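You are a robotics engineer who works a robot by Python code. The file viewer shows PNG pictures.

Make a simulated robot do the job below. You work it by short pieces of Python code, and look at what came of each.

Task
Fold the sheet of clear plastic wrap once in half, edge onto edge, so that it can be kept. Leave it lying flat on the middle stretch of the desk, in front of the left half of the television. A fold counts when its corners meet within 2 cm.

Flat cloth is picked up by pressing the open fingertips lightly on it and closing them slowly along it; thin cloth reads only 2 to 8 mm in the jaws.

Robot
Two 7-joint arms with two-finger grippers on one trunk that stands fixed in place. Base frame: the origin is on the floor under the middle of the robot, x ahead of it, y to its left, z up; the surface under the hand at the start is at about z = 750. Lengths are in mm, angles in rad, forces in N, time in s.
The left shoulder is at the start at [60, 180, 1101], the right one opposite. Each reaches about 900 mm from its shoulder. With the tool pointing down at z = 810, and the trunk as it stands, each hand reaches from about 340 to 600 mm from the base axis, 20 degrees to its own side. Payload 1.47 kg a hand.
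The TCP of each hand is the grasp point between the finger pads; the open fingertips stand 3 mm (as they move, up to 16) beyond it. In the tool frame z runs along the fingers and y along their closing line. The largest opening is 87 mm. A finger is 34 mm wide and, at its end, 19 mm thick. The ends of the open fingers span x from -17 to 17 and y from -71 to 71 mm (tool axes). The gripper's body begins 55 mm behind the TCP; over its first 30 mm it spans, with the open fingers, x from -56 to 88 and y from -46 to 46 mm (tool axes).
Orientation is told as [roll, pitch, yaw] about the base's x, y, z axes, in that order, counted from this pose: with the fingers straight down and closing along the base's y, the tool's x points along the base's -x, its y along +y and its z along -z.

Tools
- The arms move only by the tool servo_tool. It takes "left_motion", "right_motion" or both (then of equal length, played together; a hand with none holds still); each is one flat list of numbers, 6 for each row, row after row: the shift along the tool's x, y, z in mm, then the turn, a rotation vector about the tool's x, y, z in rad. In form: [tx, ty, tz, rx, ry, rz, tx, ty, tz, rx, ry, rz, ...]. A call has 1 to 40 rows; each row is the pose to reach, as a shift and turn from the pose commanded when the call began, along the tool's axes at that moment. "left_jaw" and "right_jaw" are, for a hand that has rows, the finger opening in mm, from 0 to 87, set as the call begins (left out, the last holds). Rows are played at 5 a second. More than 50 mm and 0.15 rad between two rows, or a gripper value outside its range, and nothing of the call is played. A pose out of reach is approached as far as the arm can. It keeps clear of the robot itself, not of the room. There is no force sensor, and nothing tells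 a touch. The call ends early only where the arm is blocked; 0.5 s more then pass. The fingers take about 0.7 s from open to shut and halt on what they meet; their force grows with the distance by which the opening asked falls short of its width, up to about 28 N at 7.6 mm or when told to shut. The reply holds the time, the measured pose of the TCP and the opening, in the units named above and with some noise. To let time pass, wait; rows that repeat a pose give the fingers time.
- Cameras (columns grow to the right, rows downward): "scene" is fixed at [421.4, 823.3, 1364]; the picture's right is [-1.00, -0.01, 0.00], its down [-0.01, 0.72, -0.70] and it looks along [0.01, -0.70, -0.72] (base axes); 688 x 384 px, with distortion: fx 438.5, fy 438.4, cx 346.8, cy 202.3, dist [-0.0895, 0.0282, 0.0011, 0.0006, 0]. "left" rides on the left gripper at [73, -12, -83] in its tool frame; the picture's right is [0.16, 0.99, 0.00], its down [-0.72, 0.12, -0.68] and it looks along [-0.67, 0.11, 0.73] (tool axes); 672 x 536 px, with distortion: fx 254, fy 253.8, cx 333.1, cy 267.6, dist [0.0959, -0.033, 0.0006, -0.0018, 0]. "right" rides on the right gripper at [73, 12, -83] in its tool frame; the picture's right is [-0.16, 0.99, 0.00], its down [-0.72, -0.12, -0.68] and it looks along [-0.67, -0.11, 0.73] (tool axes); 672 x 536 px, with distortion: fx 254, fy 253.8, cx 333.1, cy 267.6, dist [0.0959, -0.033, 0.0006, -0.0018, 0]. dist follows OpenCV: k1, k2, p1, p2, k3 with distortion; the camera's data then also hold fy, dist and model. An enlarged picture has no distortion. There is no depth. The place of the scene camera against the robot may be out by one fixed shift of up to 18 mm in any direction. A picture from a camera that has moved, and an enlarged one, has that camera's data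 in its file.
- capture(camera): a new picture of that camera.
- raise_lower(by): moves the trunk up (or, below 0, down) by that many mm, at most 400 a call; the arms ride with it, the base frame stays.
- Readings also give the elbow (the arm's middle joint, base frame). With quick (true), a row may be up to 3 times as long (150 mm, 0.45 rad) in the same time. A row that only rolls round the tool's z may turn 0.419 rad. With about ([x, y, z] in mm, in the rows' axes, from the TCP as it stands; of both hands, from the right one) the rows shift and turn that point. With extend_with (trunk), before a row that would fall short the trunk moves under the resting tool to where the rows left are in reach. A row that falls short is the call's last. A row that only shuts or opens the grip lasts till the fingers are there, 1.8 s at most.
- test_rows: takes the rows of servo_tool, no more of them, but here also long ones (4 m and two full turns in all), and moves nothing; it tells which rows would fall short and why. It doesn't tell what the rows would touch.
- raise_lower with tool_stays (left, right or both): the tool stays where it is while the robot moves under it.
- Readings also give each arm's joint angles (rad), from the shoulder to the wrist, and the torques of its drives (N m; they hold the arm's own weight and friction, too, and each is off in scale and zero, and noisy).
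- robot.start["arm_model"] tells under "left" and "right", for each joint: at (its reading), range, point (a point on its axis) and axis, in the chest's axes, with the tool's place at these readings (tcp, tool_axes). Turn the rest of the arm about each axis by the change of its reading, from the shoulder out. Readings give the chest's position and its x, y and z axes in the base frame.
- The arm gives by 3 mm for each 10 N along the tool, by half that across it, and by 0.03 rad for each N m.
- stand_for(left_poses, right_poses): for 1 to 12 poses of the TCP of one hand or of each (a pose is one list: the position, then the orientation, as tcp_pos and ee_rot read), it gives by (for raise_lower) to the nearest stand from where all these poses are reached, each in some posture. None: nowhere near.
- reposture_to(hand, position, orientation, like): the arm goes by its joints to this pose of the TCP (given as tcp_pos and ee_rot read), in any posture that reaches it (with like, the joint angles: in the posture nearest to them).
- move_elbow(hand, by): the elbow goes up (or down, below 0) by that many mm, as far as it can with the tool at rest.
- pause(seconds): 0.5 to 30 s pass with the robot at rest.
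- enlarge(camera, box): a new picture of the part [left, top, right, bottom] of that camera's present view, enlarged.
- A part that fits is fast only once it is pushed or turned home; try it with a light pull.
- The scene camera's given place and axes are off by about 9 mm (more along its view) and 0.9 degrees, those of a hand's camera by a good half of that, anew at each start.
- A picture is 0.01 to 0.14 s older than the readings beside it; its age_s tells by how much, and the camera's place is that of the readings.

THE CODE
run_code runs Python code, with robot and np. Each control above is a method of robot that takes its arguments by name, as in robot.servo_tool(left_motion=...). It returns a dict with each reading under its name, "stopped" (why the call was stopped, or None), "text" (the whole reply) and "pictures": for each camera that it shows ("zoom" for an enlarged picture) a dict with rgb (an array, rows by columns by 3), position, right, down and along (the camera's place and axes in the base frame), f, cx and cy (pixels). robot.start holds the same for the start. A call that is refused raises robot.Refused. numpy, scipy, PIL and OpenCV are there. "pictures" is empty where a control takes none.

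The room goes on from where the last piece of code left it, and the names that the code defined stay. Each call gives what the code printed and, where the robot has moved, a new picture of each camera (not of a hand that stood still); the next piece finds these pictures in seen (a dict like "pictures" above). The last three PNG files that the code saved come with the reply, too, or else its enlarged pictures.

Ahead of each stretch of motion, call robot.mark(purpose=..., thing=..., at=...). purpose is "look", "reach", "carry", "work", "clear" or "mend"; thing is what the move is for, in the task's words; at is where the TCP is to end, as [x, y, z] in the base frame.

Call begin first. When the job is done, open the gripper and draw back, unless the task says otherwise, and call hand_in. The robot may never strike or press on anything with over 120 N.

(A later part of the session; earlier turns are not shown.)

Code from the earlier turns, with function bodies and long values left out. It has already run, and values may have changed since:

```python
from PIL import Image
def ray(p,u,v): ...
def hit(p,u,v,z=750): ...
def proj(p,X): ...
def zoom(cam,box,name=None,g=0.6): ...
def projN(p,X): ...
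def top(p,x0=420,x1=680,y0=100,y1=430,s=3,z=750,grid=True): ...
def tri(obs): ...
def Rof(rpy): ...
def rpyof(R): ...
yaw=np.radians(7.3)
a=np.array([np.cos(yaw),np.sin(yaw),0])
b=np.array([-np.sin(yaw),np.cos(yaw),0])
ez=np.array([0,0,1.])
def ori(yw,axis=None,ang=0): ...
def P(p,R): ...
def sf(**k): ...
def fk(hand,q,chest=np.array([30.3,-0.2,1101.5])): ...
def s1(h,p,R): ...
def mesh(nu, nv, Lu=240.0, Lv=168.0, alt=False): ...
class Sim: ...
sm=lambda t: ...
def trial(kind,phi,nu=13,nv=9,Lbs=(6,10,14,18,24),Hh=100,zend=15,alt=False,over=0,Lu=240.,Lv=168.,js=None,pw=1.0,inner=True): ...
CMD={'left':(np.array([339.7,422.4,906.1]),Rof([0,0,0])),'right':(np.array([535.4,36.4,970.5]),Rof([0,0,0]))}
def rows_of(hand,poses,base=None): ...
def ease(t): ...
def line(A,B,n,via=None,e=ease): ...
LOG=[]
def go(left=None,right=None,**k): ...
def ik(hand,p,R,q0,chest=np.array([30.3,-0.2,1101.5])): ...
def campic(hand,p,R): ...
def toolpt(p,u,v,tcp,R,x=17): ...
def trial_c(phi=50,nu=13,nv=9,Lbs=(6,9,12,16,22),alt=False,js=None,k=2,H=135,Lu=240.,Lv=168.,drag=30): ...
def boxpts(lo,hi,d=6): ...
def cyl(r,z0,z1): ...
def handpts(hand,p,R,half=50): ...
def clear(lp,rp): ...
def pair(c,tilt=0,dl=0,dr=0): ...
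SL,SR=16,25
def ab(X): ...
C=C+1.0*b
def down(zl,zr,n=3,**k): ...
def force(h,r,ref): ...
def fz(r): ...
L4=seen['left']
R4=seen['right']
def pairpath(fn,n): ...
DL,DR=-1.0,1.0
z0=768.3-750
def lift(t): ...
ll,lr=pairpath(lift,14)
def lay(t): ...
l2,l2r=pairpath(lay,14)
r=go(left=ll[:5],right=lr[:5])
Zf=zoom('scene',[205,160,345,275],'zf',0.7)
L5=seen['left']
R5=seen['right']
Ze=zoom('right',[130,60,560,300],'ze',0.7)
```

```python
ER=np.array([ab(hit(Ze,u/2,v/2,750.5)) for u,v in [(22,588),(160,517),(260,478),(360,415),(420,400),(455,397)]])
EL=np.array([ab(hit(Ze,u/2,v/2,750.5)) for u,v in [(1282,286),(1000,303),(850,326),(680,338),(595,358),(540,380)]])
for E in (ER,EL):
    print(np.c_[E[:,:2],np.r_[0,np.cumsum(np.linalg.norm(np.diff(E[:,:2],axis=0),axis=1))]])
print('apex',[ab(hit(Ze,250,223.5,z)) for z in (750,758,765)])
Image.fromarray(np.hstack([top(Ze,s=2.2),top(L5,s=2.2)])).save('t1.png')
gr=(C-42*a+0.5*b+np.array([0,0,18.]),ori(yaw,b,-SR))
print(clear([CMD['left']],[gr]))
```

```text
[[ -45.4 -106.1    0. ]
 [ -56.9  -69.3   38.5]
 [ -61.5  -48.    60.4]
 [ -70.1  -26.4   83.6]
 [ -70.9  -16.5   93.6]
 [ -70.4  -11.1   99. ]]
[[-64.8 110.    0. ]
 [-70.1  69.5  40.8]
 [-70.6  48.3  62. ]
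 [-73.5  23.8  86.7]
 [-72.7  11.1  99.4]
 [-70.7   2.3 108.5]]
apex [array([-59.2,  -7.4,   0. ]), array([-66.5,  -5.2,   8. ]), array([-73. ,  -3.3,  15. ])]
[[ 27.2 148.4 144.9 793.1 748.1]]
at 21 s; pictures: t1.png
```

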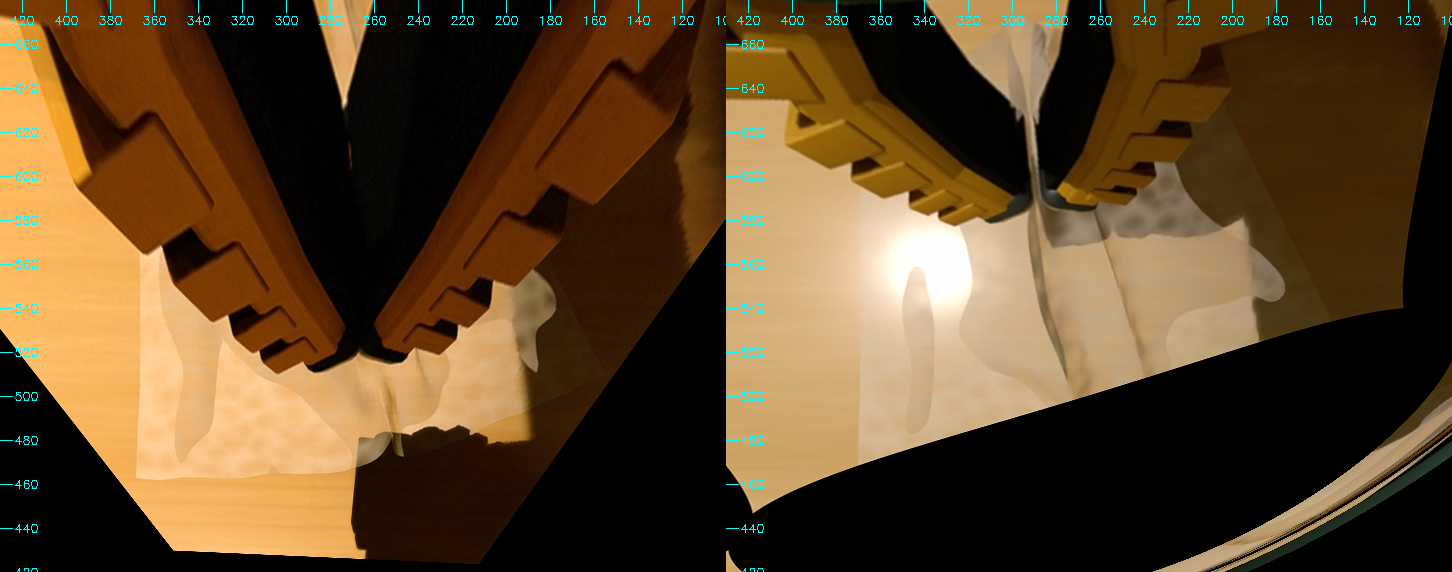

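```python
yr=yaw+np.radians(6); br=np.array([-np.sin(yr),np.cos(yr),0])
def rpose(z): return (C-41*a+3.0*b+np.array([0,0,z-750.]),ori(yr,br,-SR))
robot.mark(purpose='mend',thing='sheet of clear plastic wrap',at=[float(v) for v in rpose(767.8)[0]])
p=line(CMD['right'],rpose(767.8),7,via=rpose(808)[0])
print(clear([CMD['left']]*7,p).min(0))
r=go(right=p,right_jaw=54); f=fz(r)
Ze=zoom('right',[170,100,490,330],'ze',0.7)
```

```text
[ 16.  148.4 147.7 793.1 747.9]
right cmd [499.8 264.8 767.8] meas [499.6 265.7 768.1] rot [-0.002, -0.432, 0.229] w 55.3 tq [-5.59, -23.47, -2.92, -4.12, -0.22, -0.24, -0.29]
t 22.2 stopped None chest [29.4, -0.6, 1099.0]
Fz [0.8 0.8]
at 22 s; pictures: scene, right, ze.png
```

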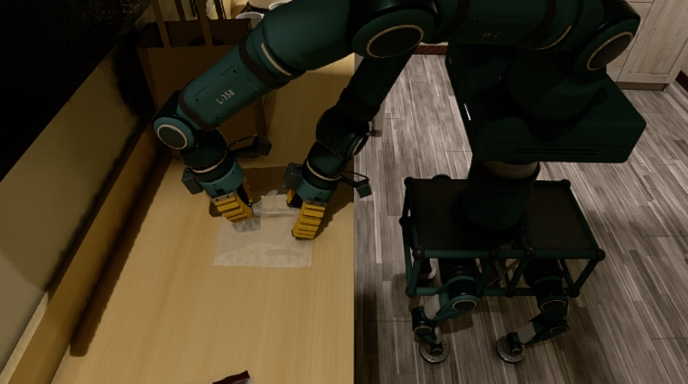

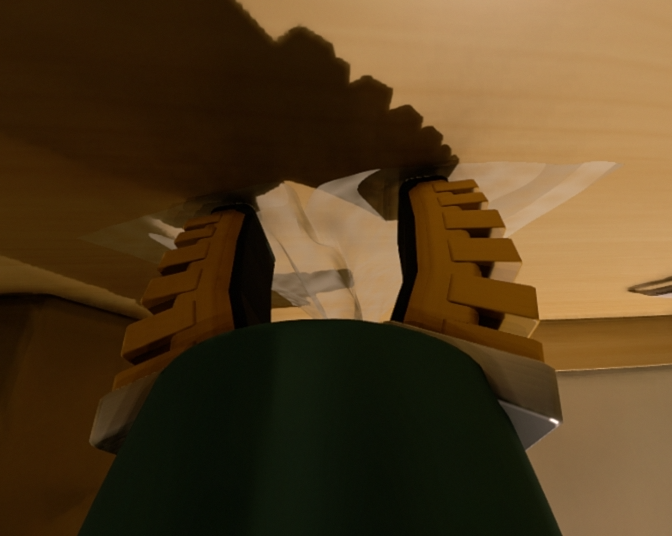

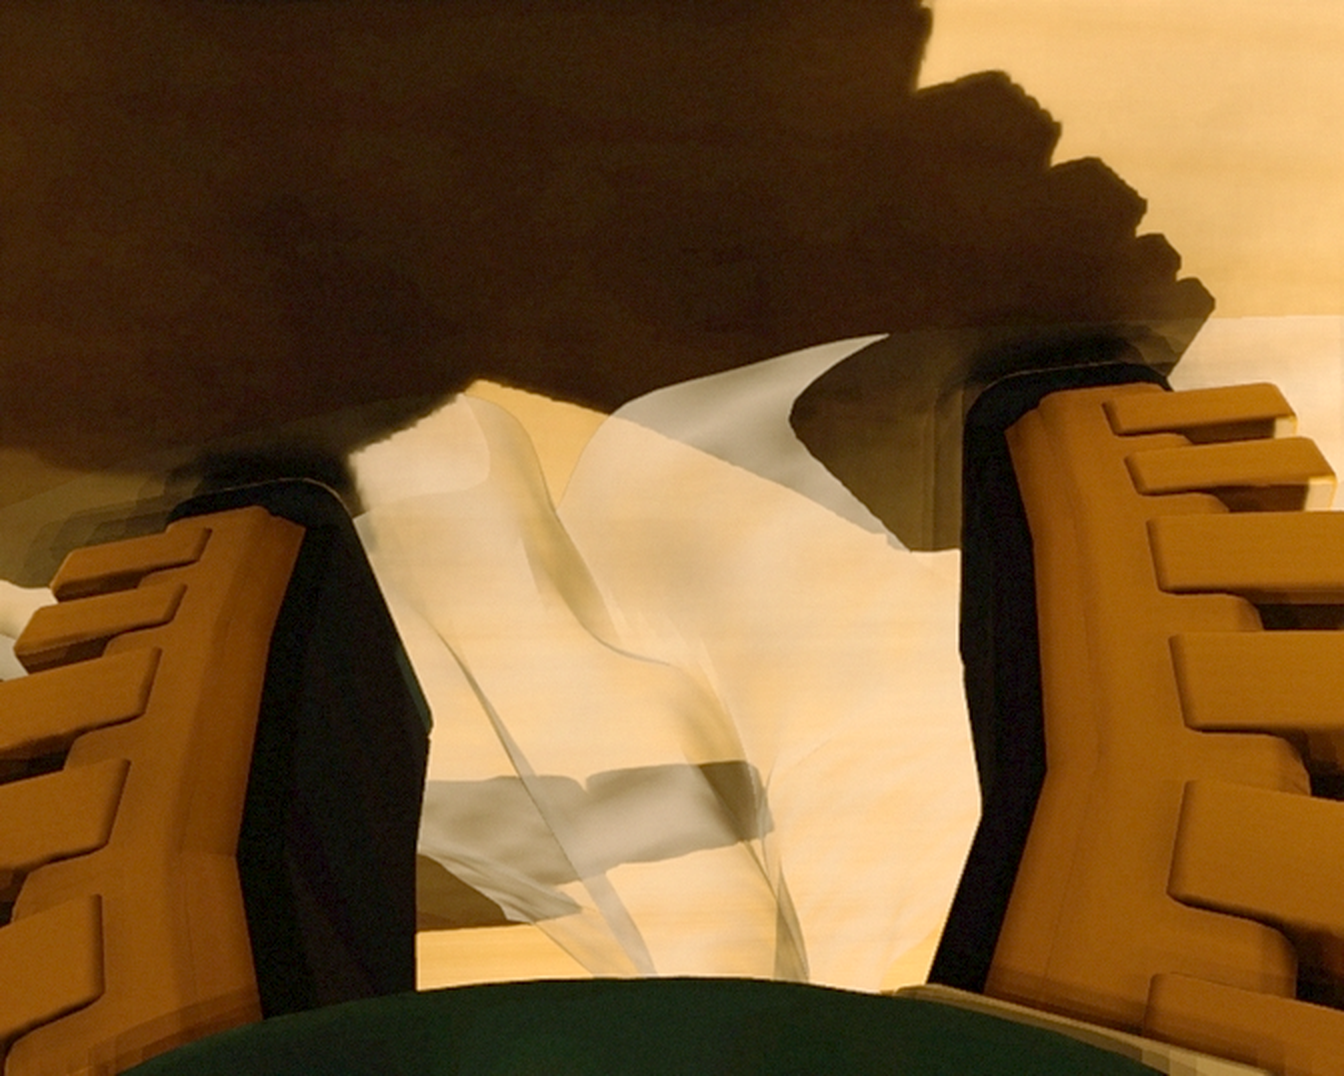

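```python
Rn=seen['right']
print([ab(hit(Rn,u,v,750.5)) for u,v in [(77,238),(615,161),(325,195)]])
zr=767.2
for w in (44,34,24,15):
    r=go(right=[rpose(zr)],right_jaw=w); f=fz(r)
    zr+=float(np.clip(0.4*(f[1]-3),-0.6,1.2))
Ze=zoom('right',[170,100,490,330],'ze',0.7)
Zf=zoom('scene',[205,160,345,275],'zf',0.7)
```

```text
[array([ -46.1, -105.1,    0.5]), array([-67.3, 103. ,   0.5]), array([-63.8,   2.3,   0.5])]
right cmd [499.8 264.8 767.2] meas [499.4 266.5 769.9] rot [0.001, -0.436, 0.227] w 44.7 tq [-6.18, -20.86, -2.55, -3.75, -0.11, -0.07, -0.21]
t 23.4 stopped None chest [29.5, -0.5, 1099.0]
Fz [-0.9  4.3]
right cmd [499.8 264.8 767.7] meas [499.6 266.3 770.2] rot [0.003, -0.438, 0.228] w 35.6 tq [-5.62, -21.61, -2.88, -3.62, -0.14, -0.08, -0.23]
t 24.6 stopped None chest [29.5, -0.5, 1099.0]
Fz [-0.9  3.5]
right cmd [499.8 264.8 767.9] meas [499. 266. 770.] rot [0.003, -0.442, 0.233] w 24.8 tq [-5.78, -21.62, -2.77, -3.76, -0.13, -0.13, -0.24]
t 25.8 stopped None chest [29.5, -0.5, 1099.0]
Fz [-1.3  3.4]
right cmd [499.8 264.8 768.1] meas [499.1 266.3 769.7] rot [0.0, -0.438, 0.234] w 16.5 tq [-6.67, -22.54, -3.35, -4.61, -0.1, -0.29, -0.18]
t 26.5 stopped None chest [29.6, -0.4, 1098.9]
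Fz [-0.9  1.3]
at 27 s; pictures: scene, right, left, ze.png, zf.png
```

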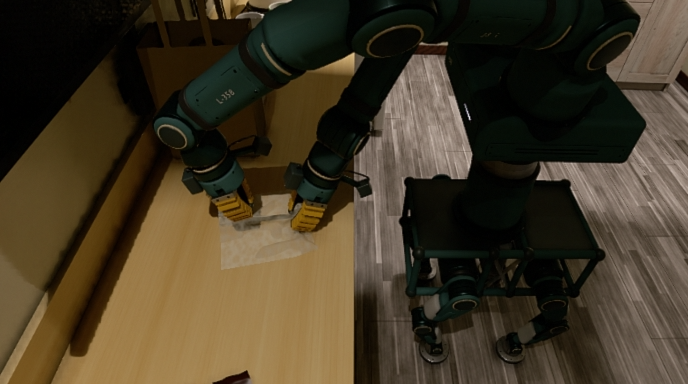

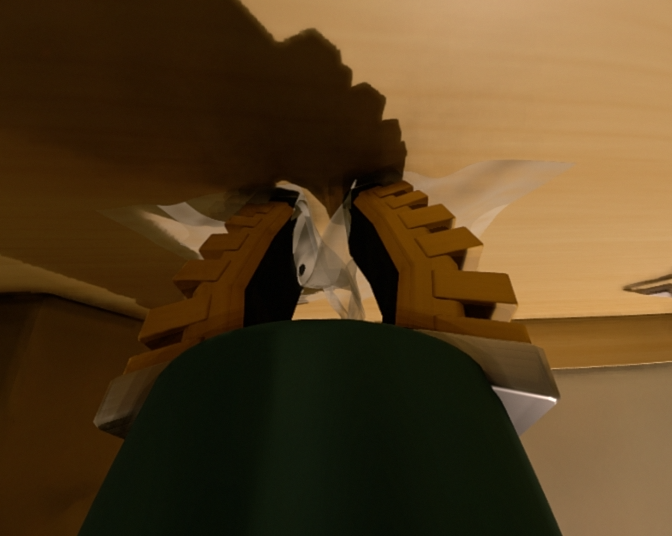

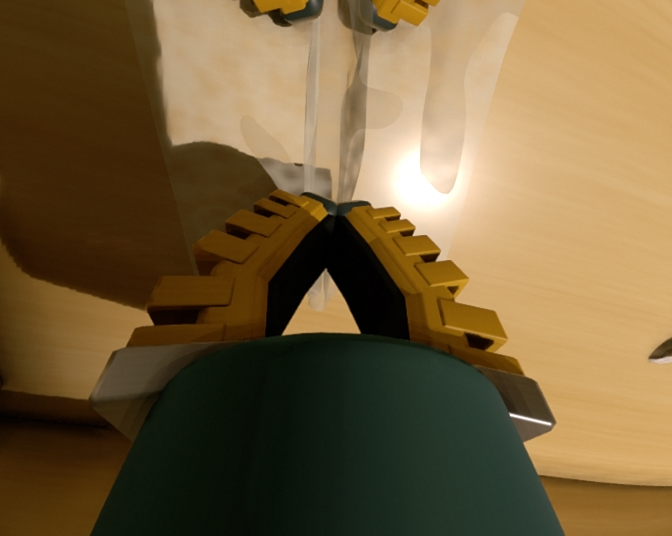

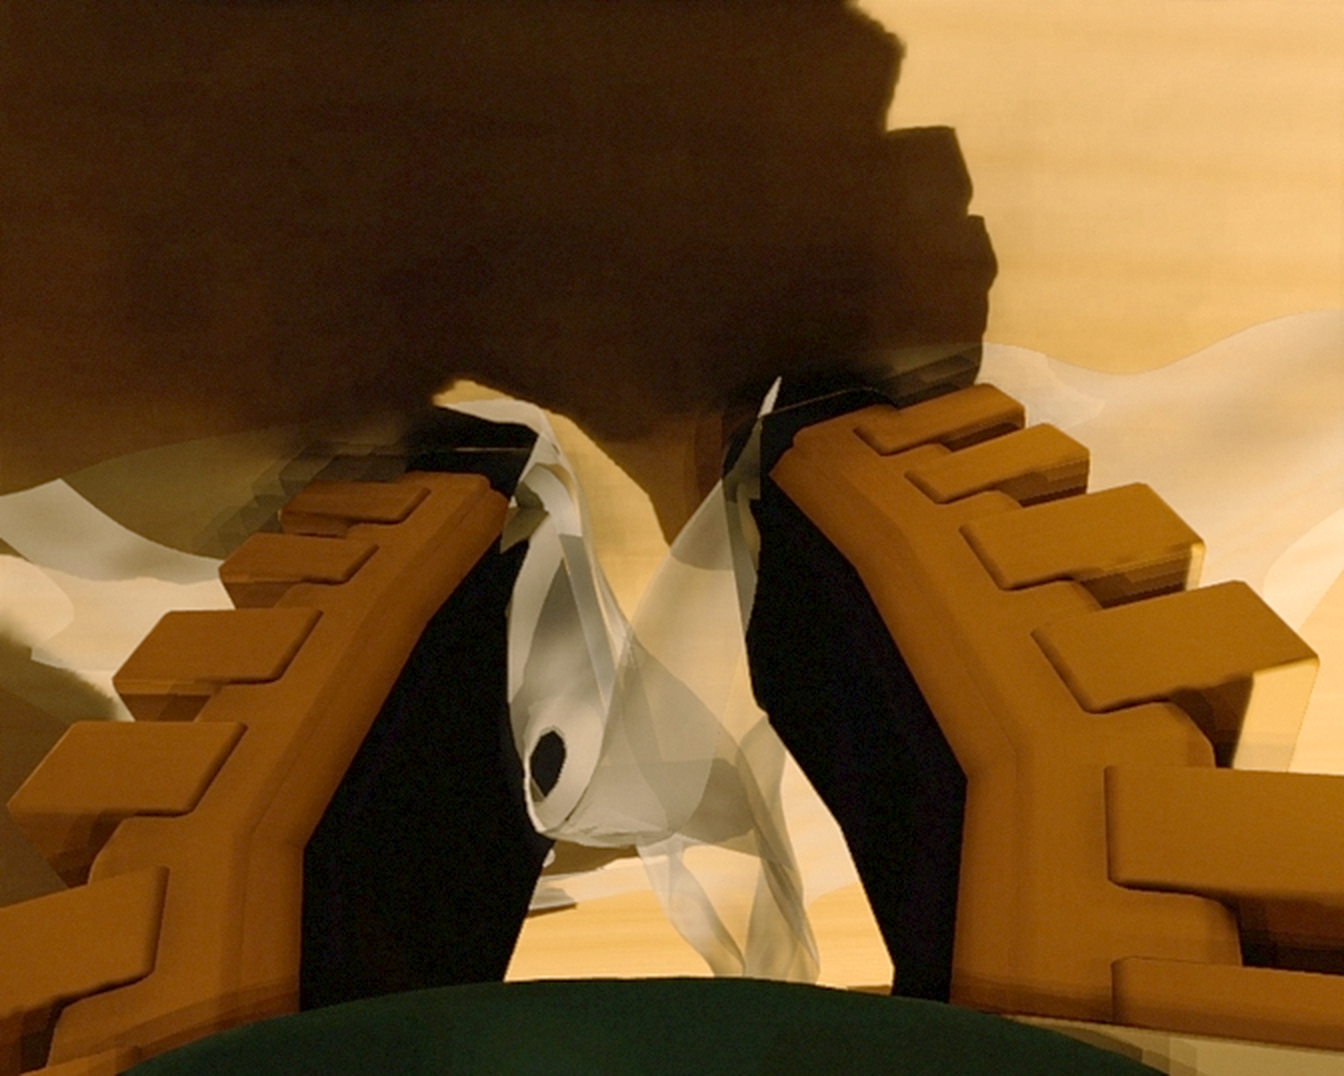

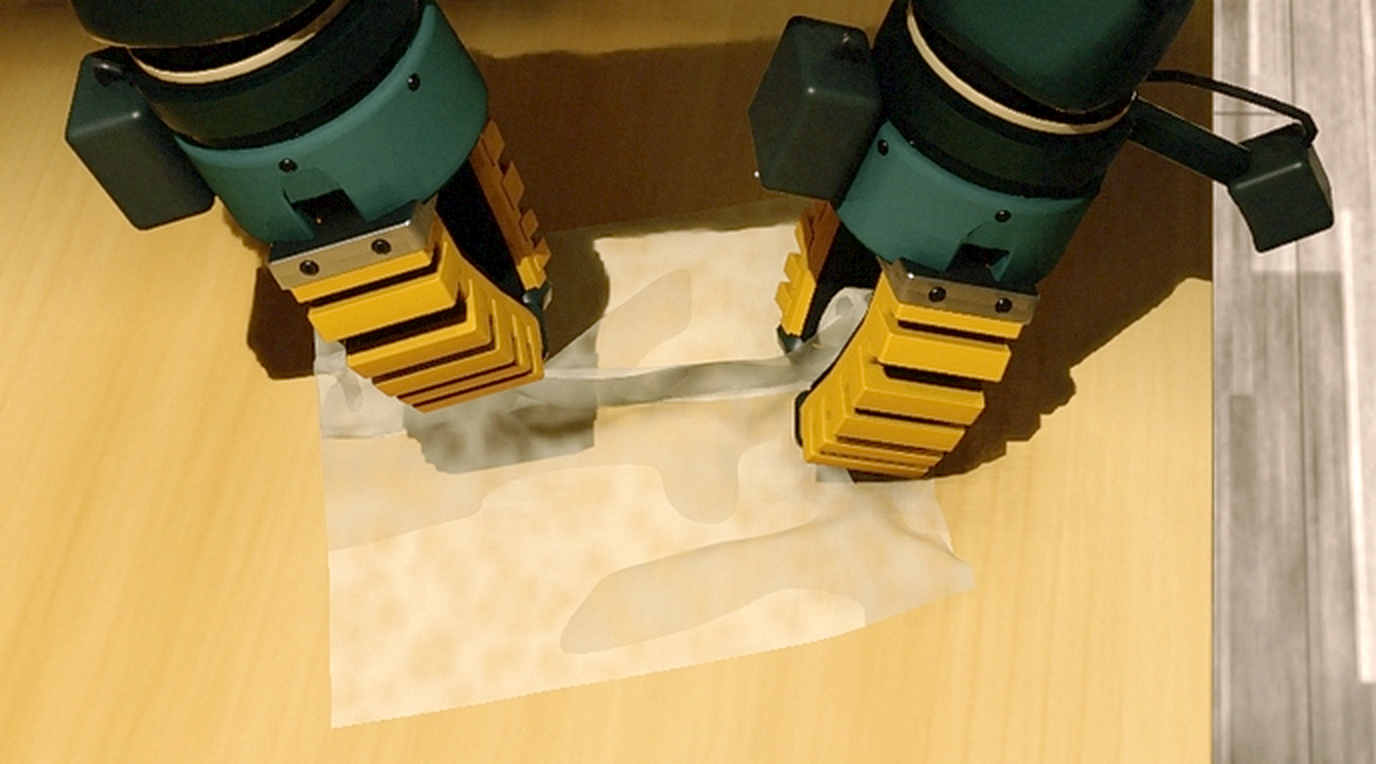

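```python
print(r['left_width'],[x['left_width'] for x in LOG[-6:]])
L6=seen['left'];R6=seen['right']
Zg=zoom('left',[100,0,572,378],'zg',0.7)
Zh=zoom('right',[60,110,600,330],'zh',0.7)
print('scene',[ab(hit(Zf,u/2,v/2)-[23,13,0]) for u,v in [(332,727),(973,588),(322,437),(315,335)]])
Image.fromarray(np.hstack([top(L6,s=2.2),top(Zf,443,703,113,443,s=2.2)])).save('t1.png')
```

```text
0.0 [5.5, 5.5, 5.5, 0.0, 0.0, 0.0]
scene [array([92. , 99.1,  0. ]), array([-75.6,  72.6,   0. ]), array([103.5,  -2.1,   0. ]), array([109. , -42.5,   0. ])]
at 27 s; pictures: zg.png, zh.png, t1.png
```

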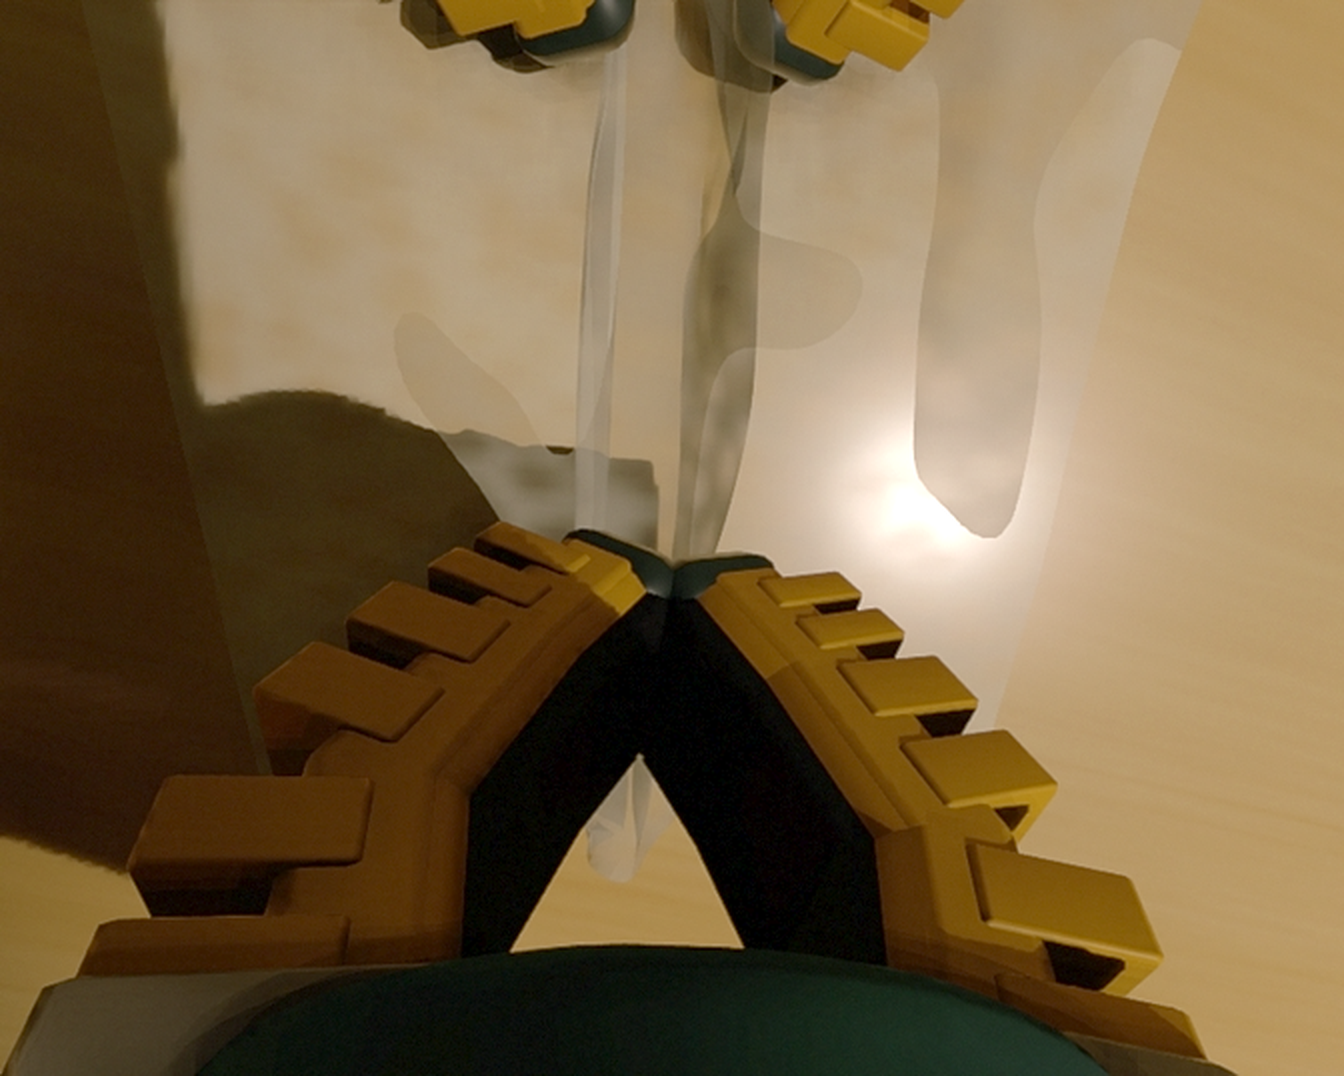

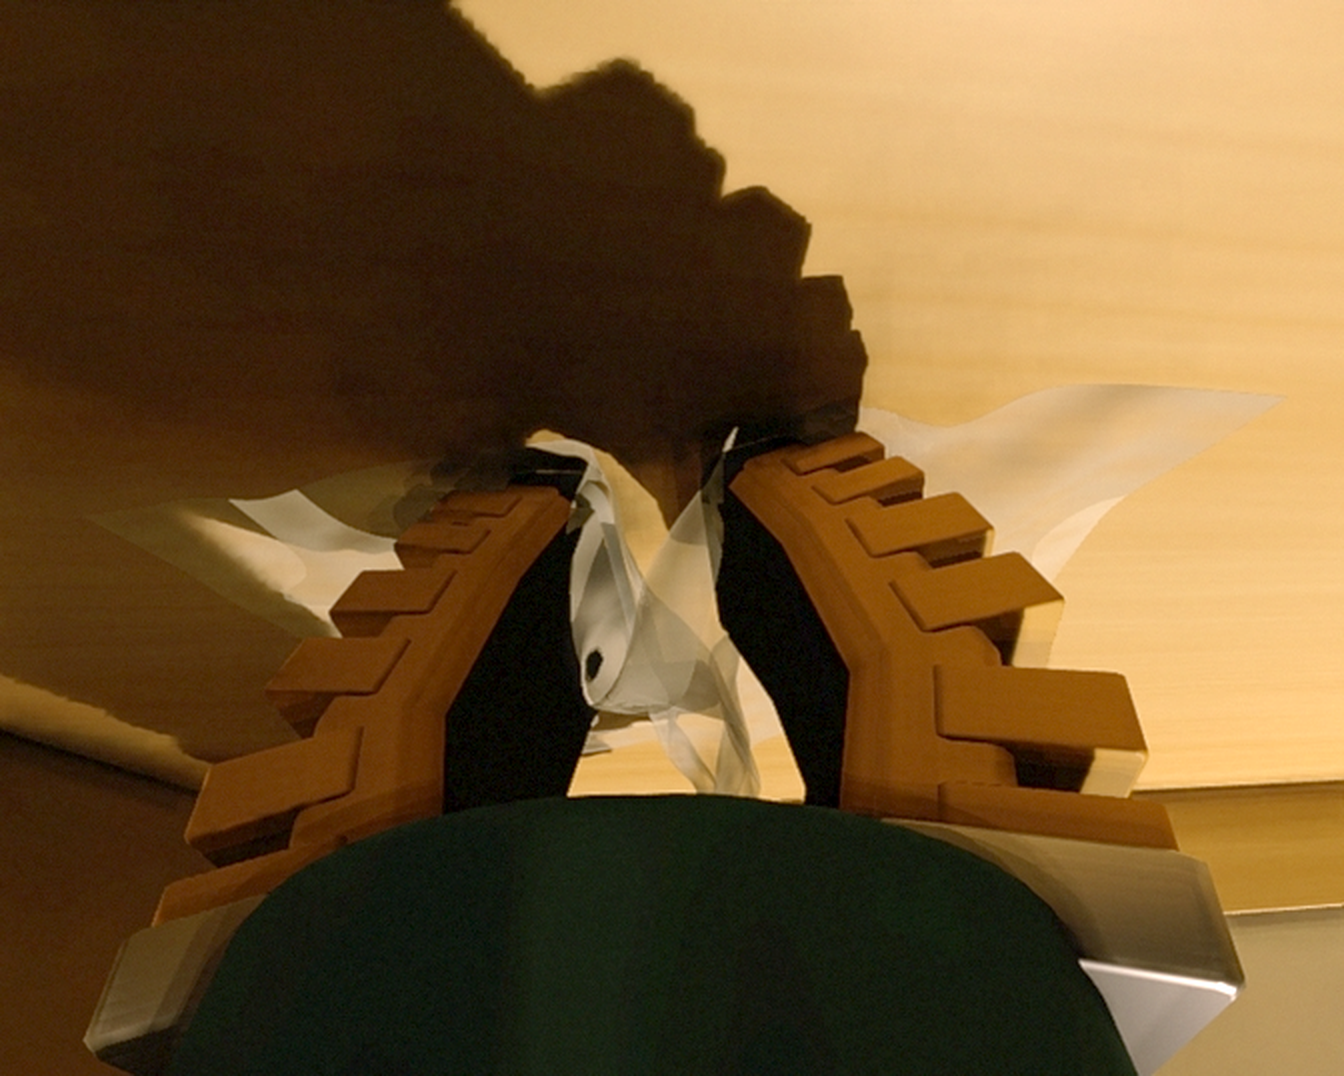

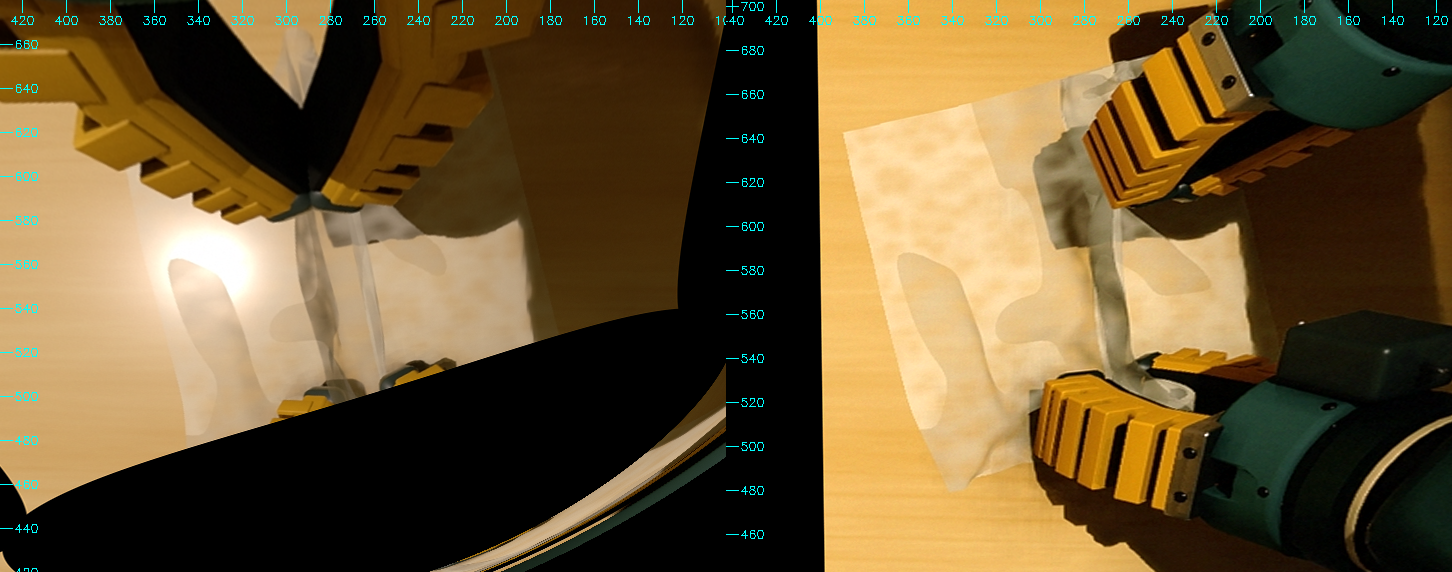

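```python
E1=np.array([ab(hit(Zg,u/2,v/2,751)) for u,v in [(85,0),(175,400),(225,610),(265,770)]])
E2=np.array([ab(hit(Zg,u/2,v/2,751)) for u,v in [(1200,0),(1130,215),(1060,490),(993,735)]])
print(E1,E2)
for z in (751,770,785):
    print(z,[ab(hit(Zg,u/2,v/2,z))[:2].round(1).tolist() for u,v in [(605,100),(578,500),(770,100),(740,480),(620,880),(628,790)]])
print('near corners',ab(hit(Zh,85/2,517/2,751)),ab(hit(Zh,1287/2,398/2,751)), 'right tcp',ab(r['right_tcp_pos']))
```

```text
[[-24.8 -87.3   1. ]
 [ 30.4 -81.2   1. ]
 [ 70.1 -76.2   1. ]
 [107.9 -71.    1. ]] [[-53.8  85.3   1. ]
 [-25.1  86.3   1. ]
 [ 21.1  92.    1. ]
 [ 76.7  97.7   1. ]]
751 [[-25.9, -7.5], [37.4, -5.4], [-30.3, 19.3], [28.9, 26.2], [129.3, 14.8], [102.6, 13.4]]
770 [[-21.3, -6.5], [34.4, -4.7], [-25.2, 17.1], [26.9, 23.1], [115.3, 13.1], [91.8, 11.8]]
785 [[-17.7, -5.8], [32.0, -4.2], [-21.1, 15.3], [25.4, 20.7], [104.3, 11.8], [83.3, 10.6]]
near corners [-63.7 -80.1   1. ] [-68.7  89.6   1. ] right tcp [-41.5   4.6  19.7]
at 27 s; pictures: none, as the robot has not moved
```

```python
def lpose(z): return (C+75*a+13.0*b+np.array([0,0,z-750.]),ori(yr,br,SL))
robot.mark(purpose='mend',thing='sheet of clear plastic wrap',at=[float(v) for v in lpose(769.5)[0]])
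p=line(CMD['left'],lpose(769.5),8,via=lpose(816)[0])
cl=clear(p,[CMD['right']]*8); print(cl[:,0])
print(robot.test_rows(left_motion=rows_of('left',p))['text'])
r=go(left=p,left_jaw=38); f=fz(r)
Zg=zoom('left',[100,0,572,378],'zg',0.7)
Zf=zoom('scene',[205,160,345,275],'zf',0.7)
```

```text
[25.7 28.2 30.5 31.5 30.2 26.6 23.4 21.9]
every row is in reach
left cmd [613.6 289.4 769.5] meas [613.  289.3 768.3] rot [0.001, 0.283, 0.232] w 39.4 tq [-6.79, -25.1, 4.37, -4.76, 0.12, 0.13, 0.22]
t 28.5 stopped None chest [29.6, -0.5, 1099.0]
Fz [-1.2  1.3]
at 29 s; pictures: scene, left, zg.png, zf.png
```

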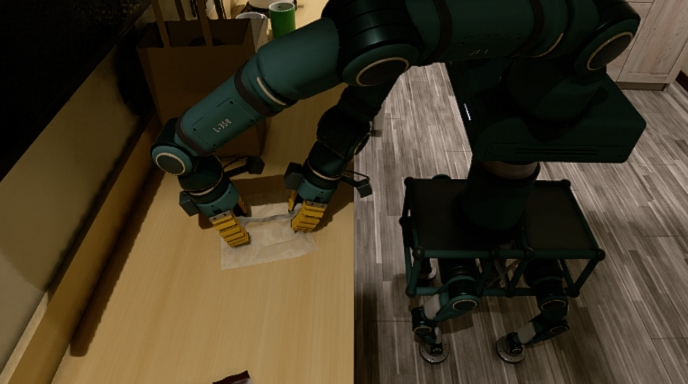

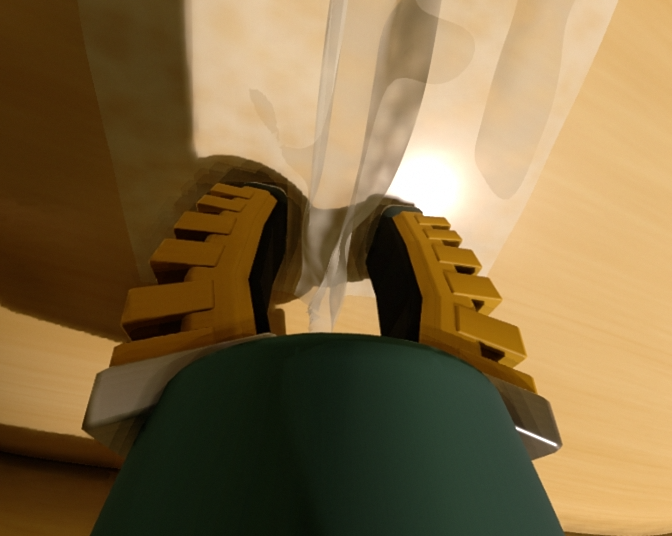

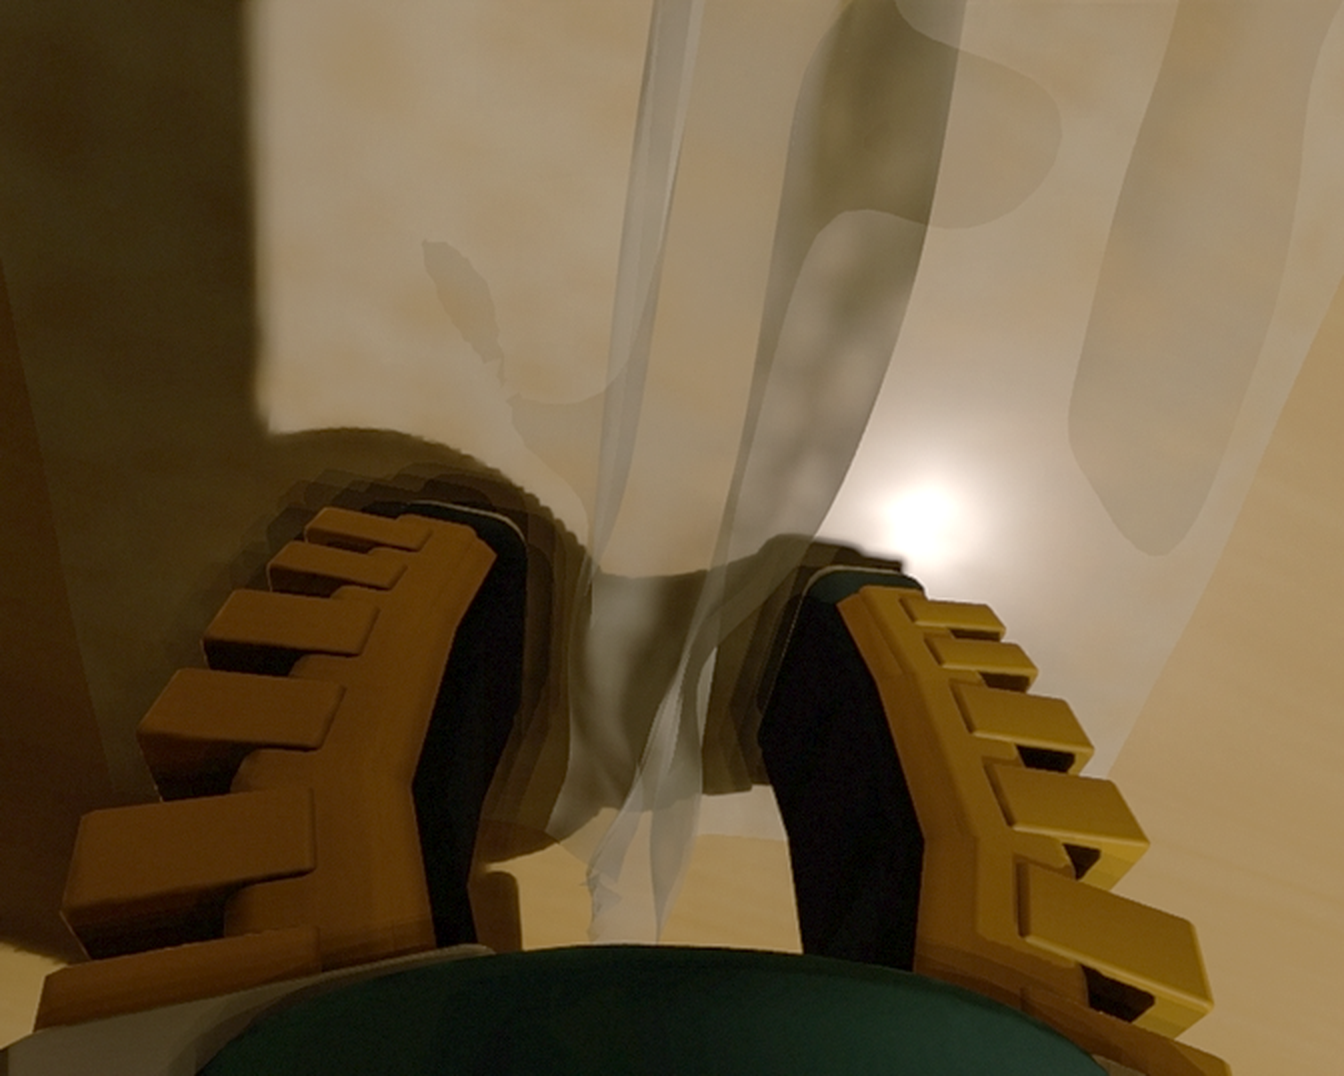

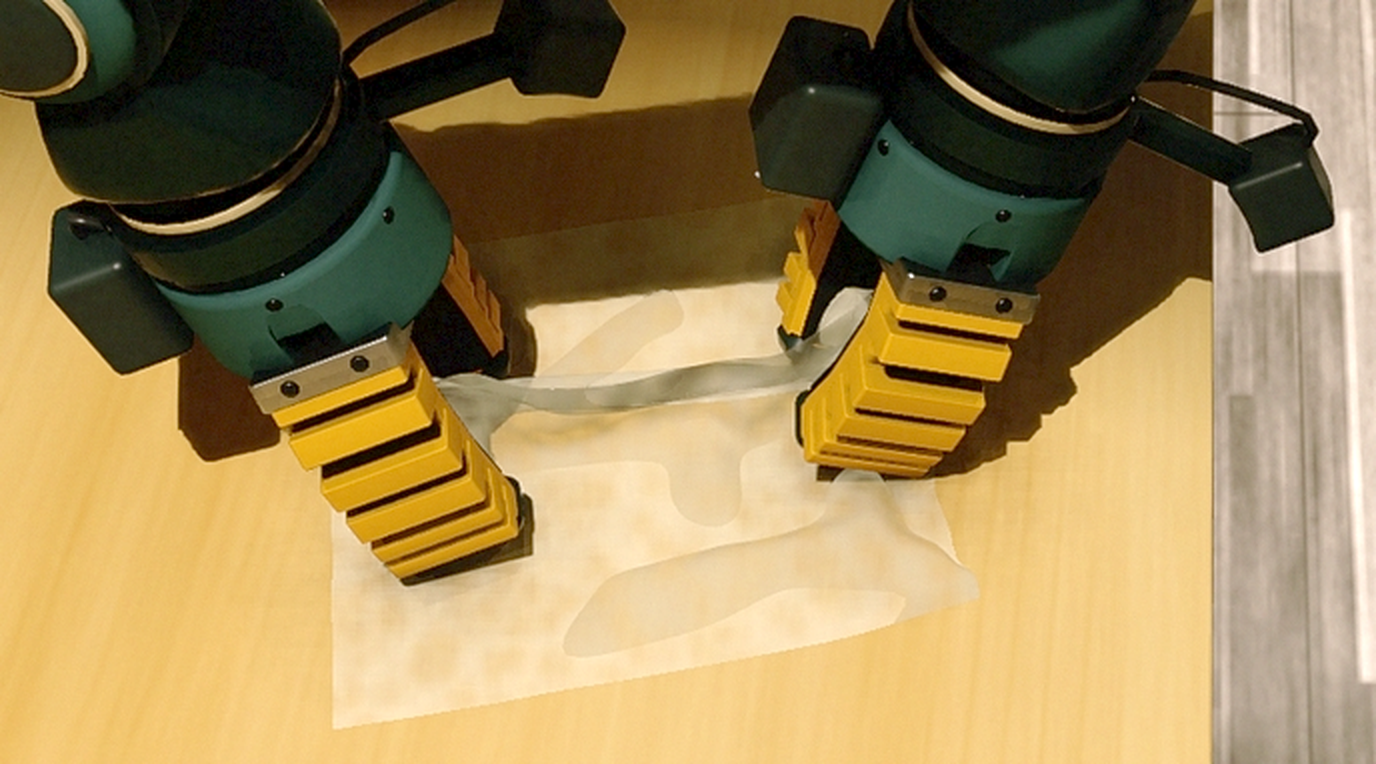

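```python
tl=np.array(r['left_tcp_pos']); Y=lambda X:np.array([(X-tl)@np.cross(br,ez),(X-tl)@br])
L7=seen['left']
print([Y(hit(L7,u,v,751)) for u,v in [(80,5),(112,170),(128,262),(617,5),(550,155),(488,275)]])
print('fingers',[toolpt(L7,u,v,tl,Rof(r['left_ee_rot']),22) for u,v in [(287,200),(381,213)]])
```

```text
[array([-69. , -90.1]), array([-18.7, -91.2]), array([ 23.2, -93.4]), array([-99.7,  86.2]), array([-51.3,  87.4]), array([ 7.3, 86.9])]
fingers [array([ 22. , -20.1,   4.1]), array([22. , 16.9,  4.6])]
at 29 s; pictures: none, as the robot has not moved
```

```python
robot.mark(purpose='mend',thing='sheet of clear plastic wrap',at=[float(v) for v in lpose(768)[0]])
zl=767.8
for w in (27,16):
    r=go(left=[lpose(zl)],left_jaw=w); f=fz(r)
    zl+=float(np.clip(0.4*(f[0]-2.5),-0.6,1.2))
Zg=zoom('left',[100,0,572,378],'zg',0.7)
Ze=zoom('right',[170,100,490,330],'ze',0.7)
Zf=zoom('scene',[205,160,345,275],'zf',0.7)
```

```text
left cmd [613.6 289.4 767.8] meas [613.4 289.3 768. ] rot [0.002, 0.278, 0.234] w 31.6 tq [-6.64, -23.32, 3.18, -4.36, -0.02, -0.16, 0.25]
t 29.3 stopped None chest [29.3, -0.6, 1099.0]
Fz [2.2 0.9]
left cmd [613.6 289.4 767.7] meas [614.  289.1 768.4] rot [0.002, 0.276, 0.236] w 15.5 tq [-7.33, -24.11, 4.2, -5.48, 0.1, 0.15, 0.09]
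t 29.9 stopped None chest [29.5, -0.5, 1098.9]
Fz [-0.3  2. ]
at 30 s; pictures: scene, left, zg.png, ze.png, zf.png
```

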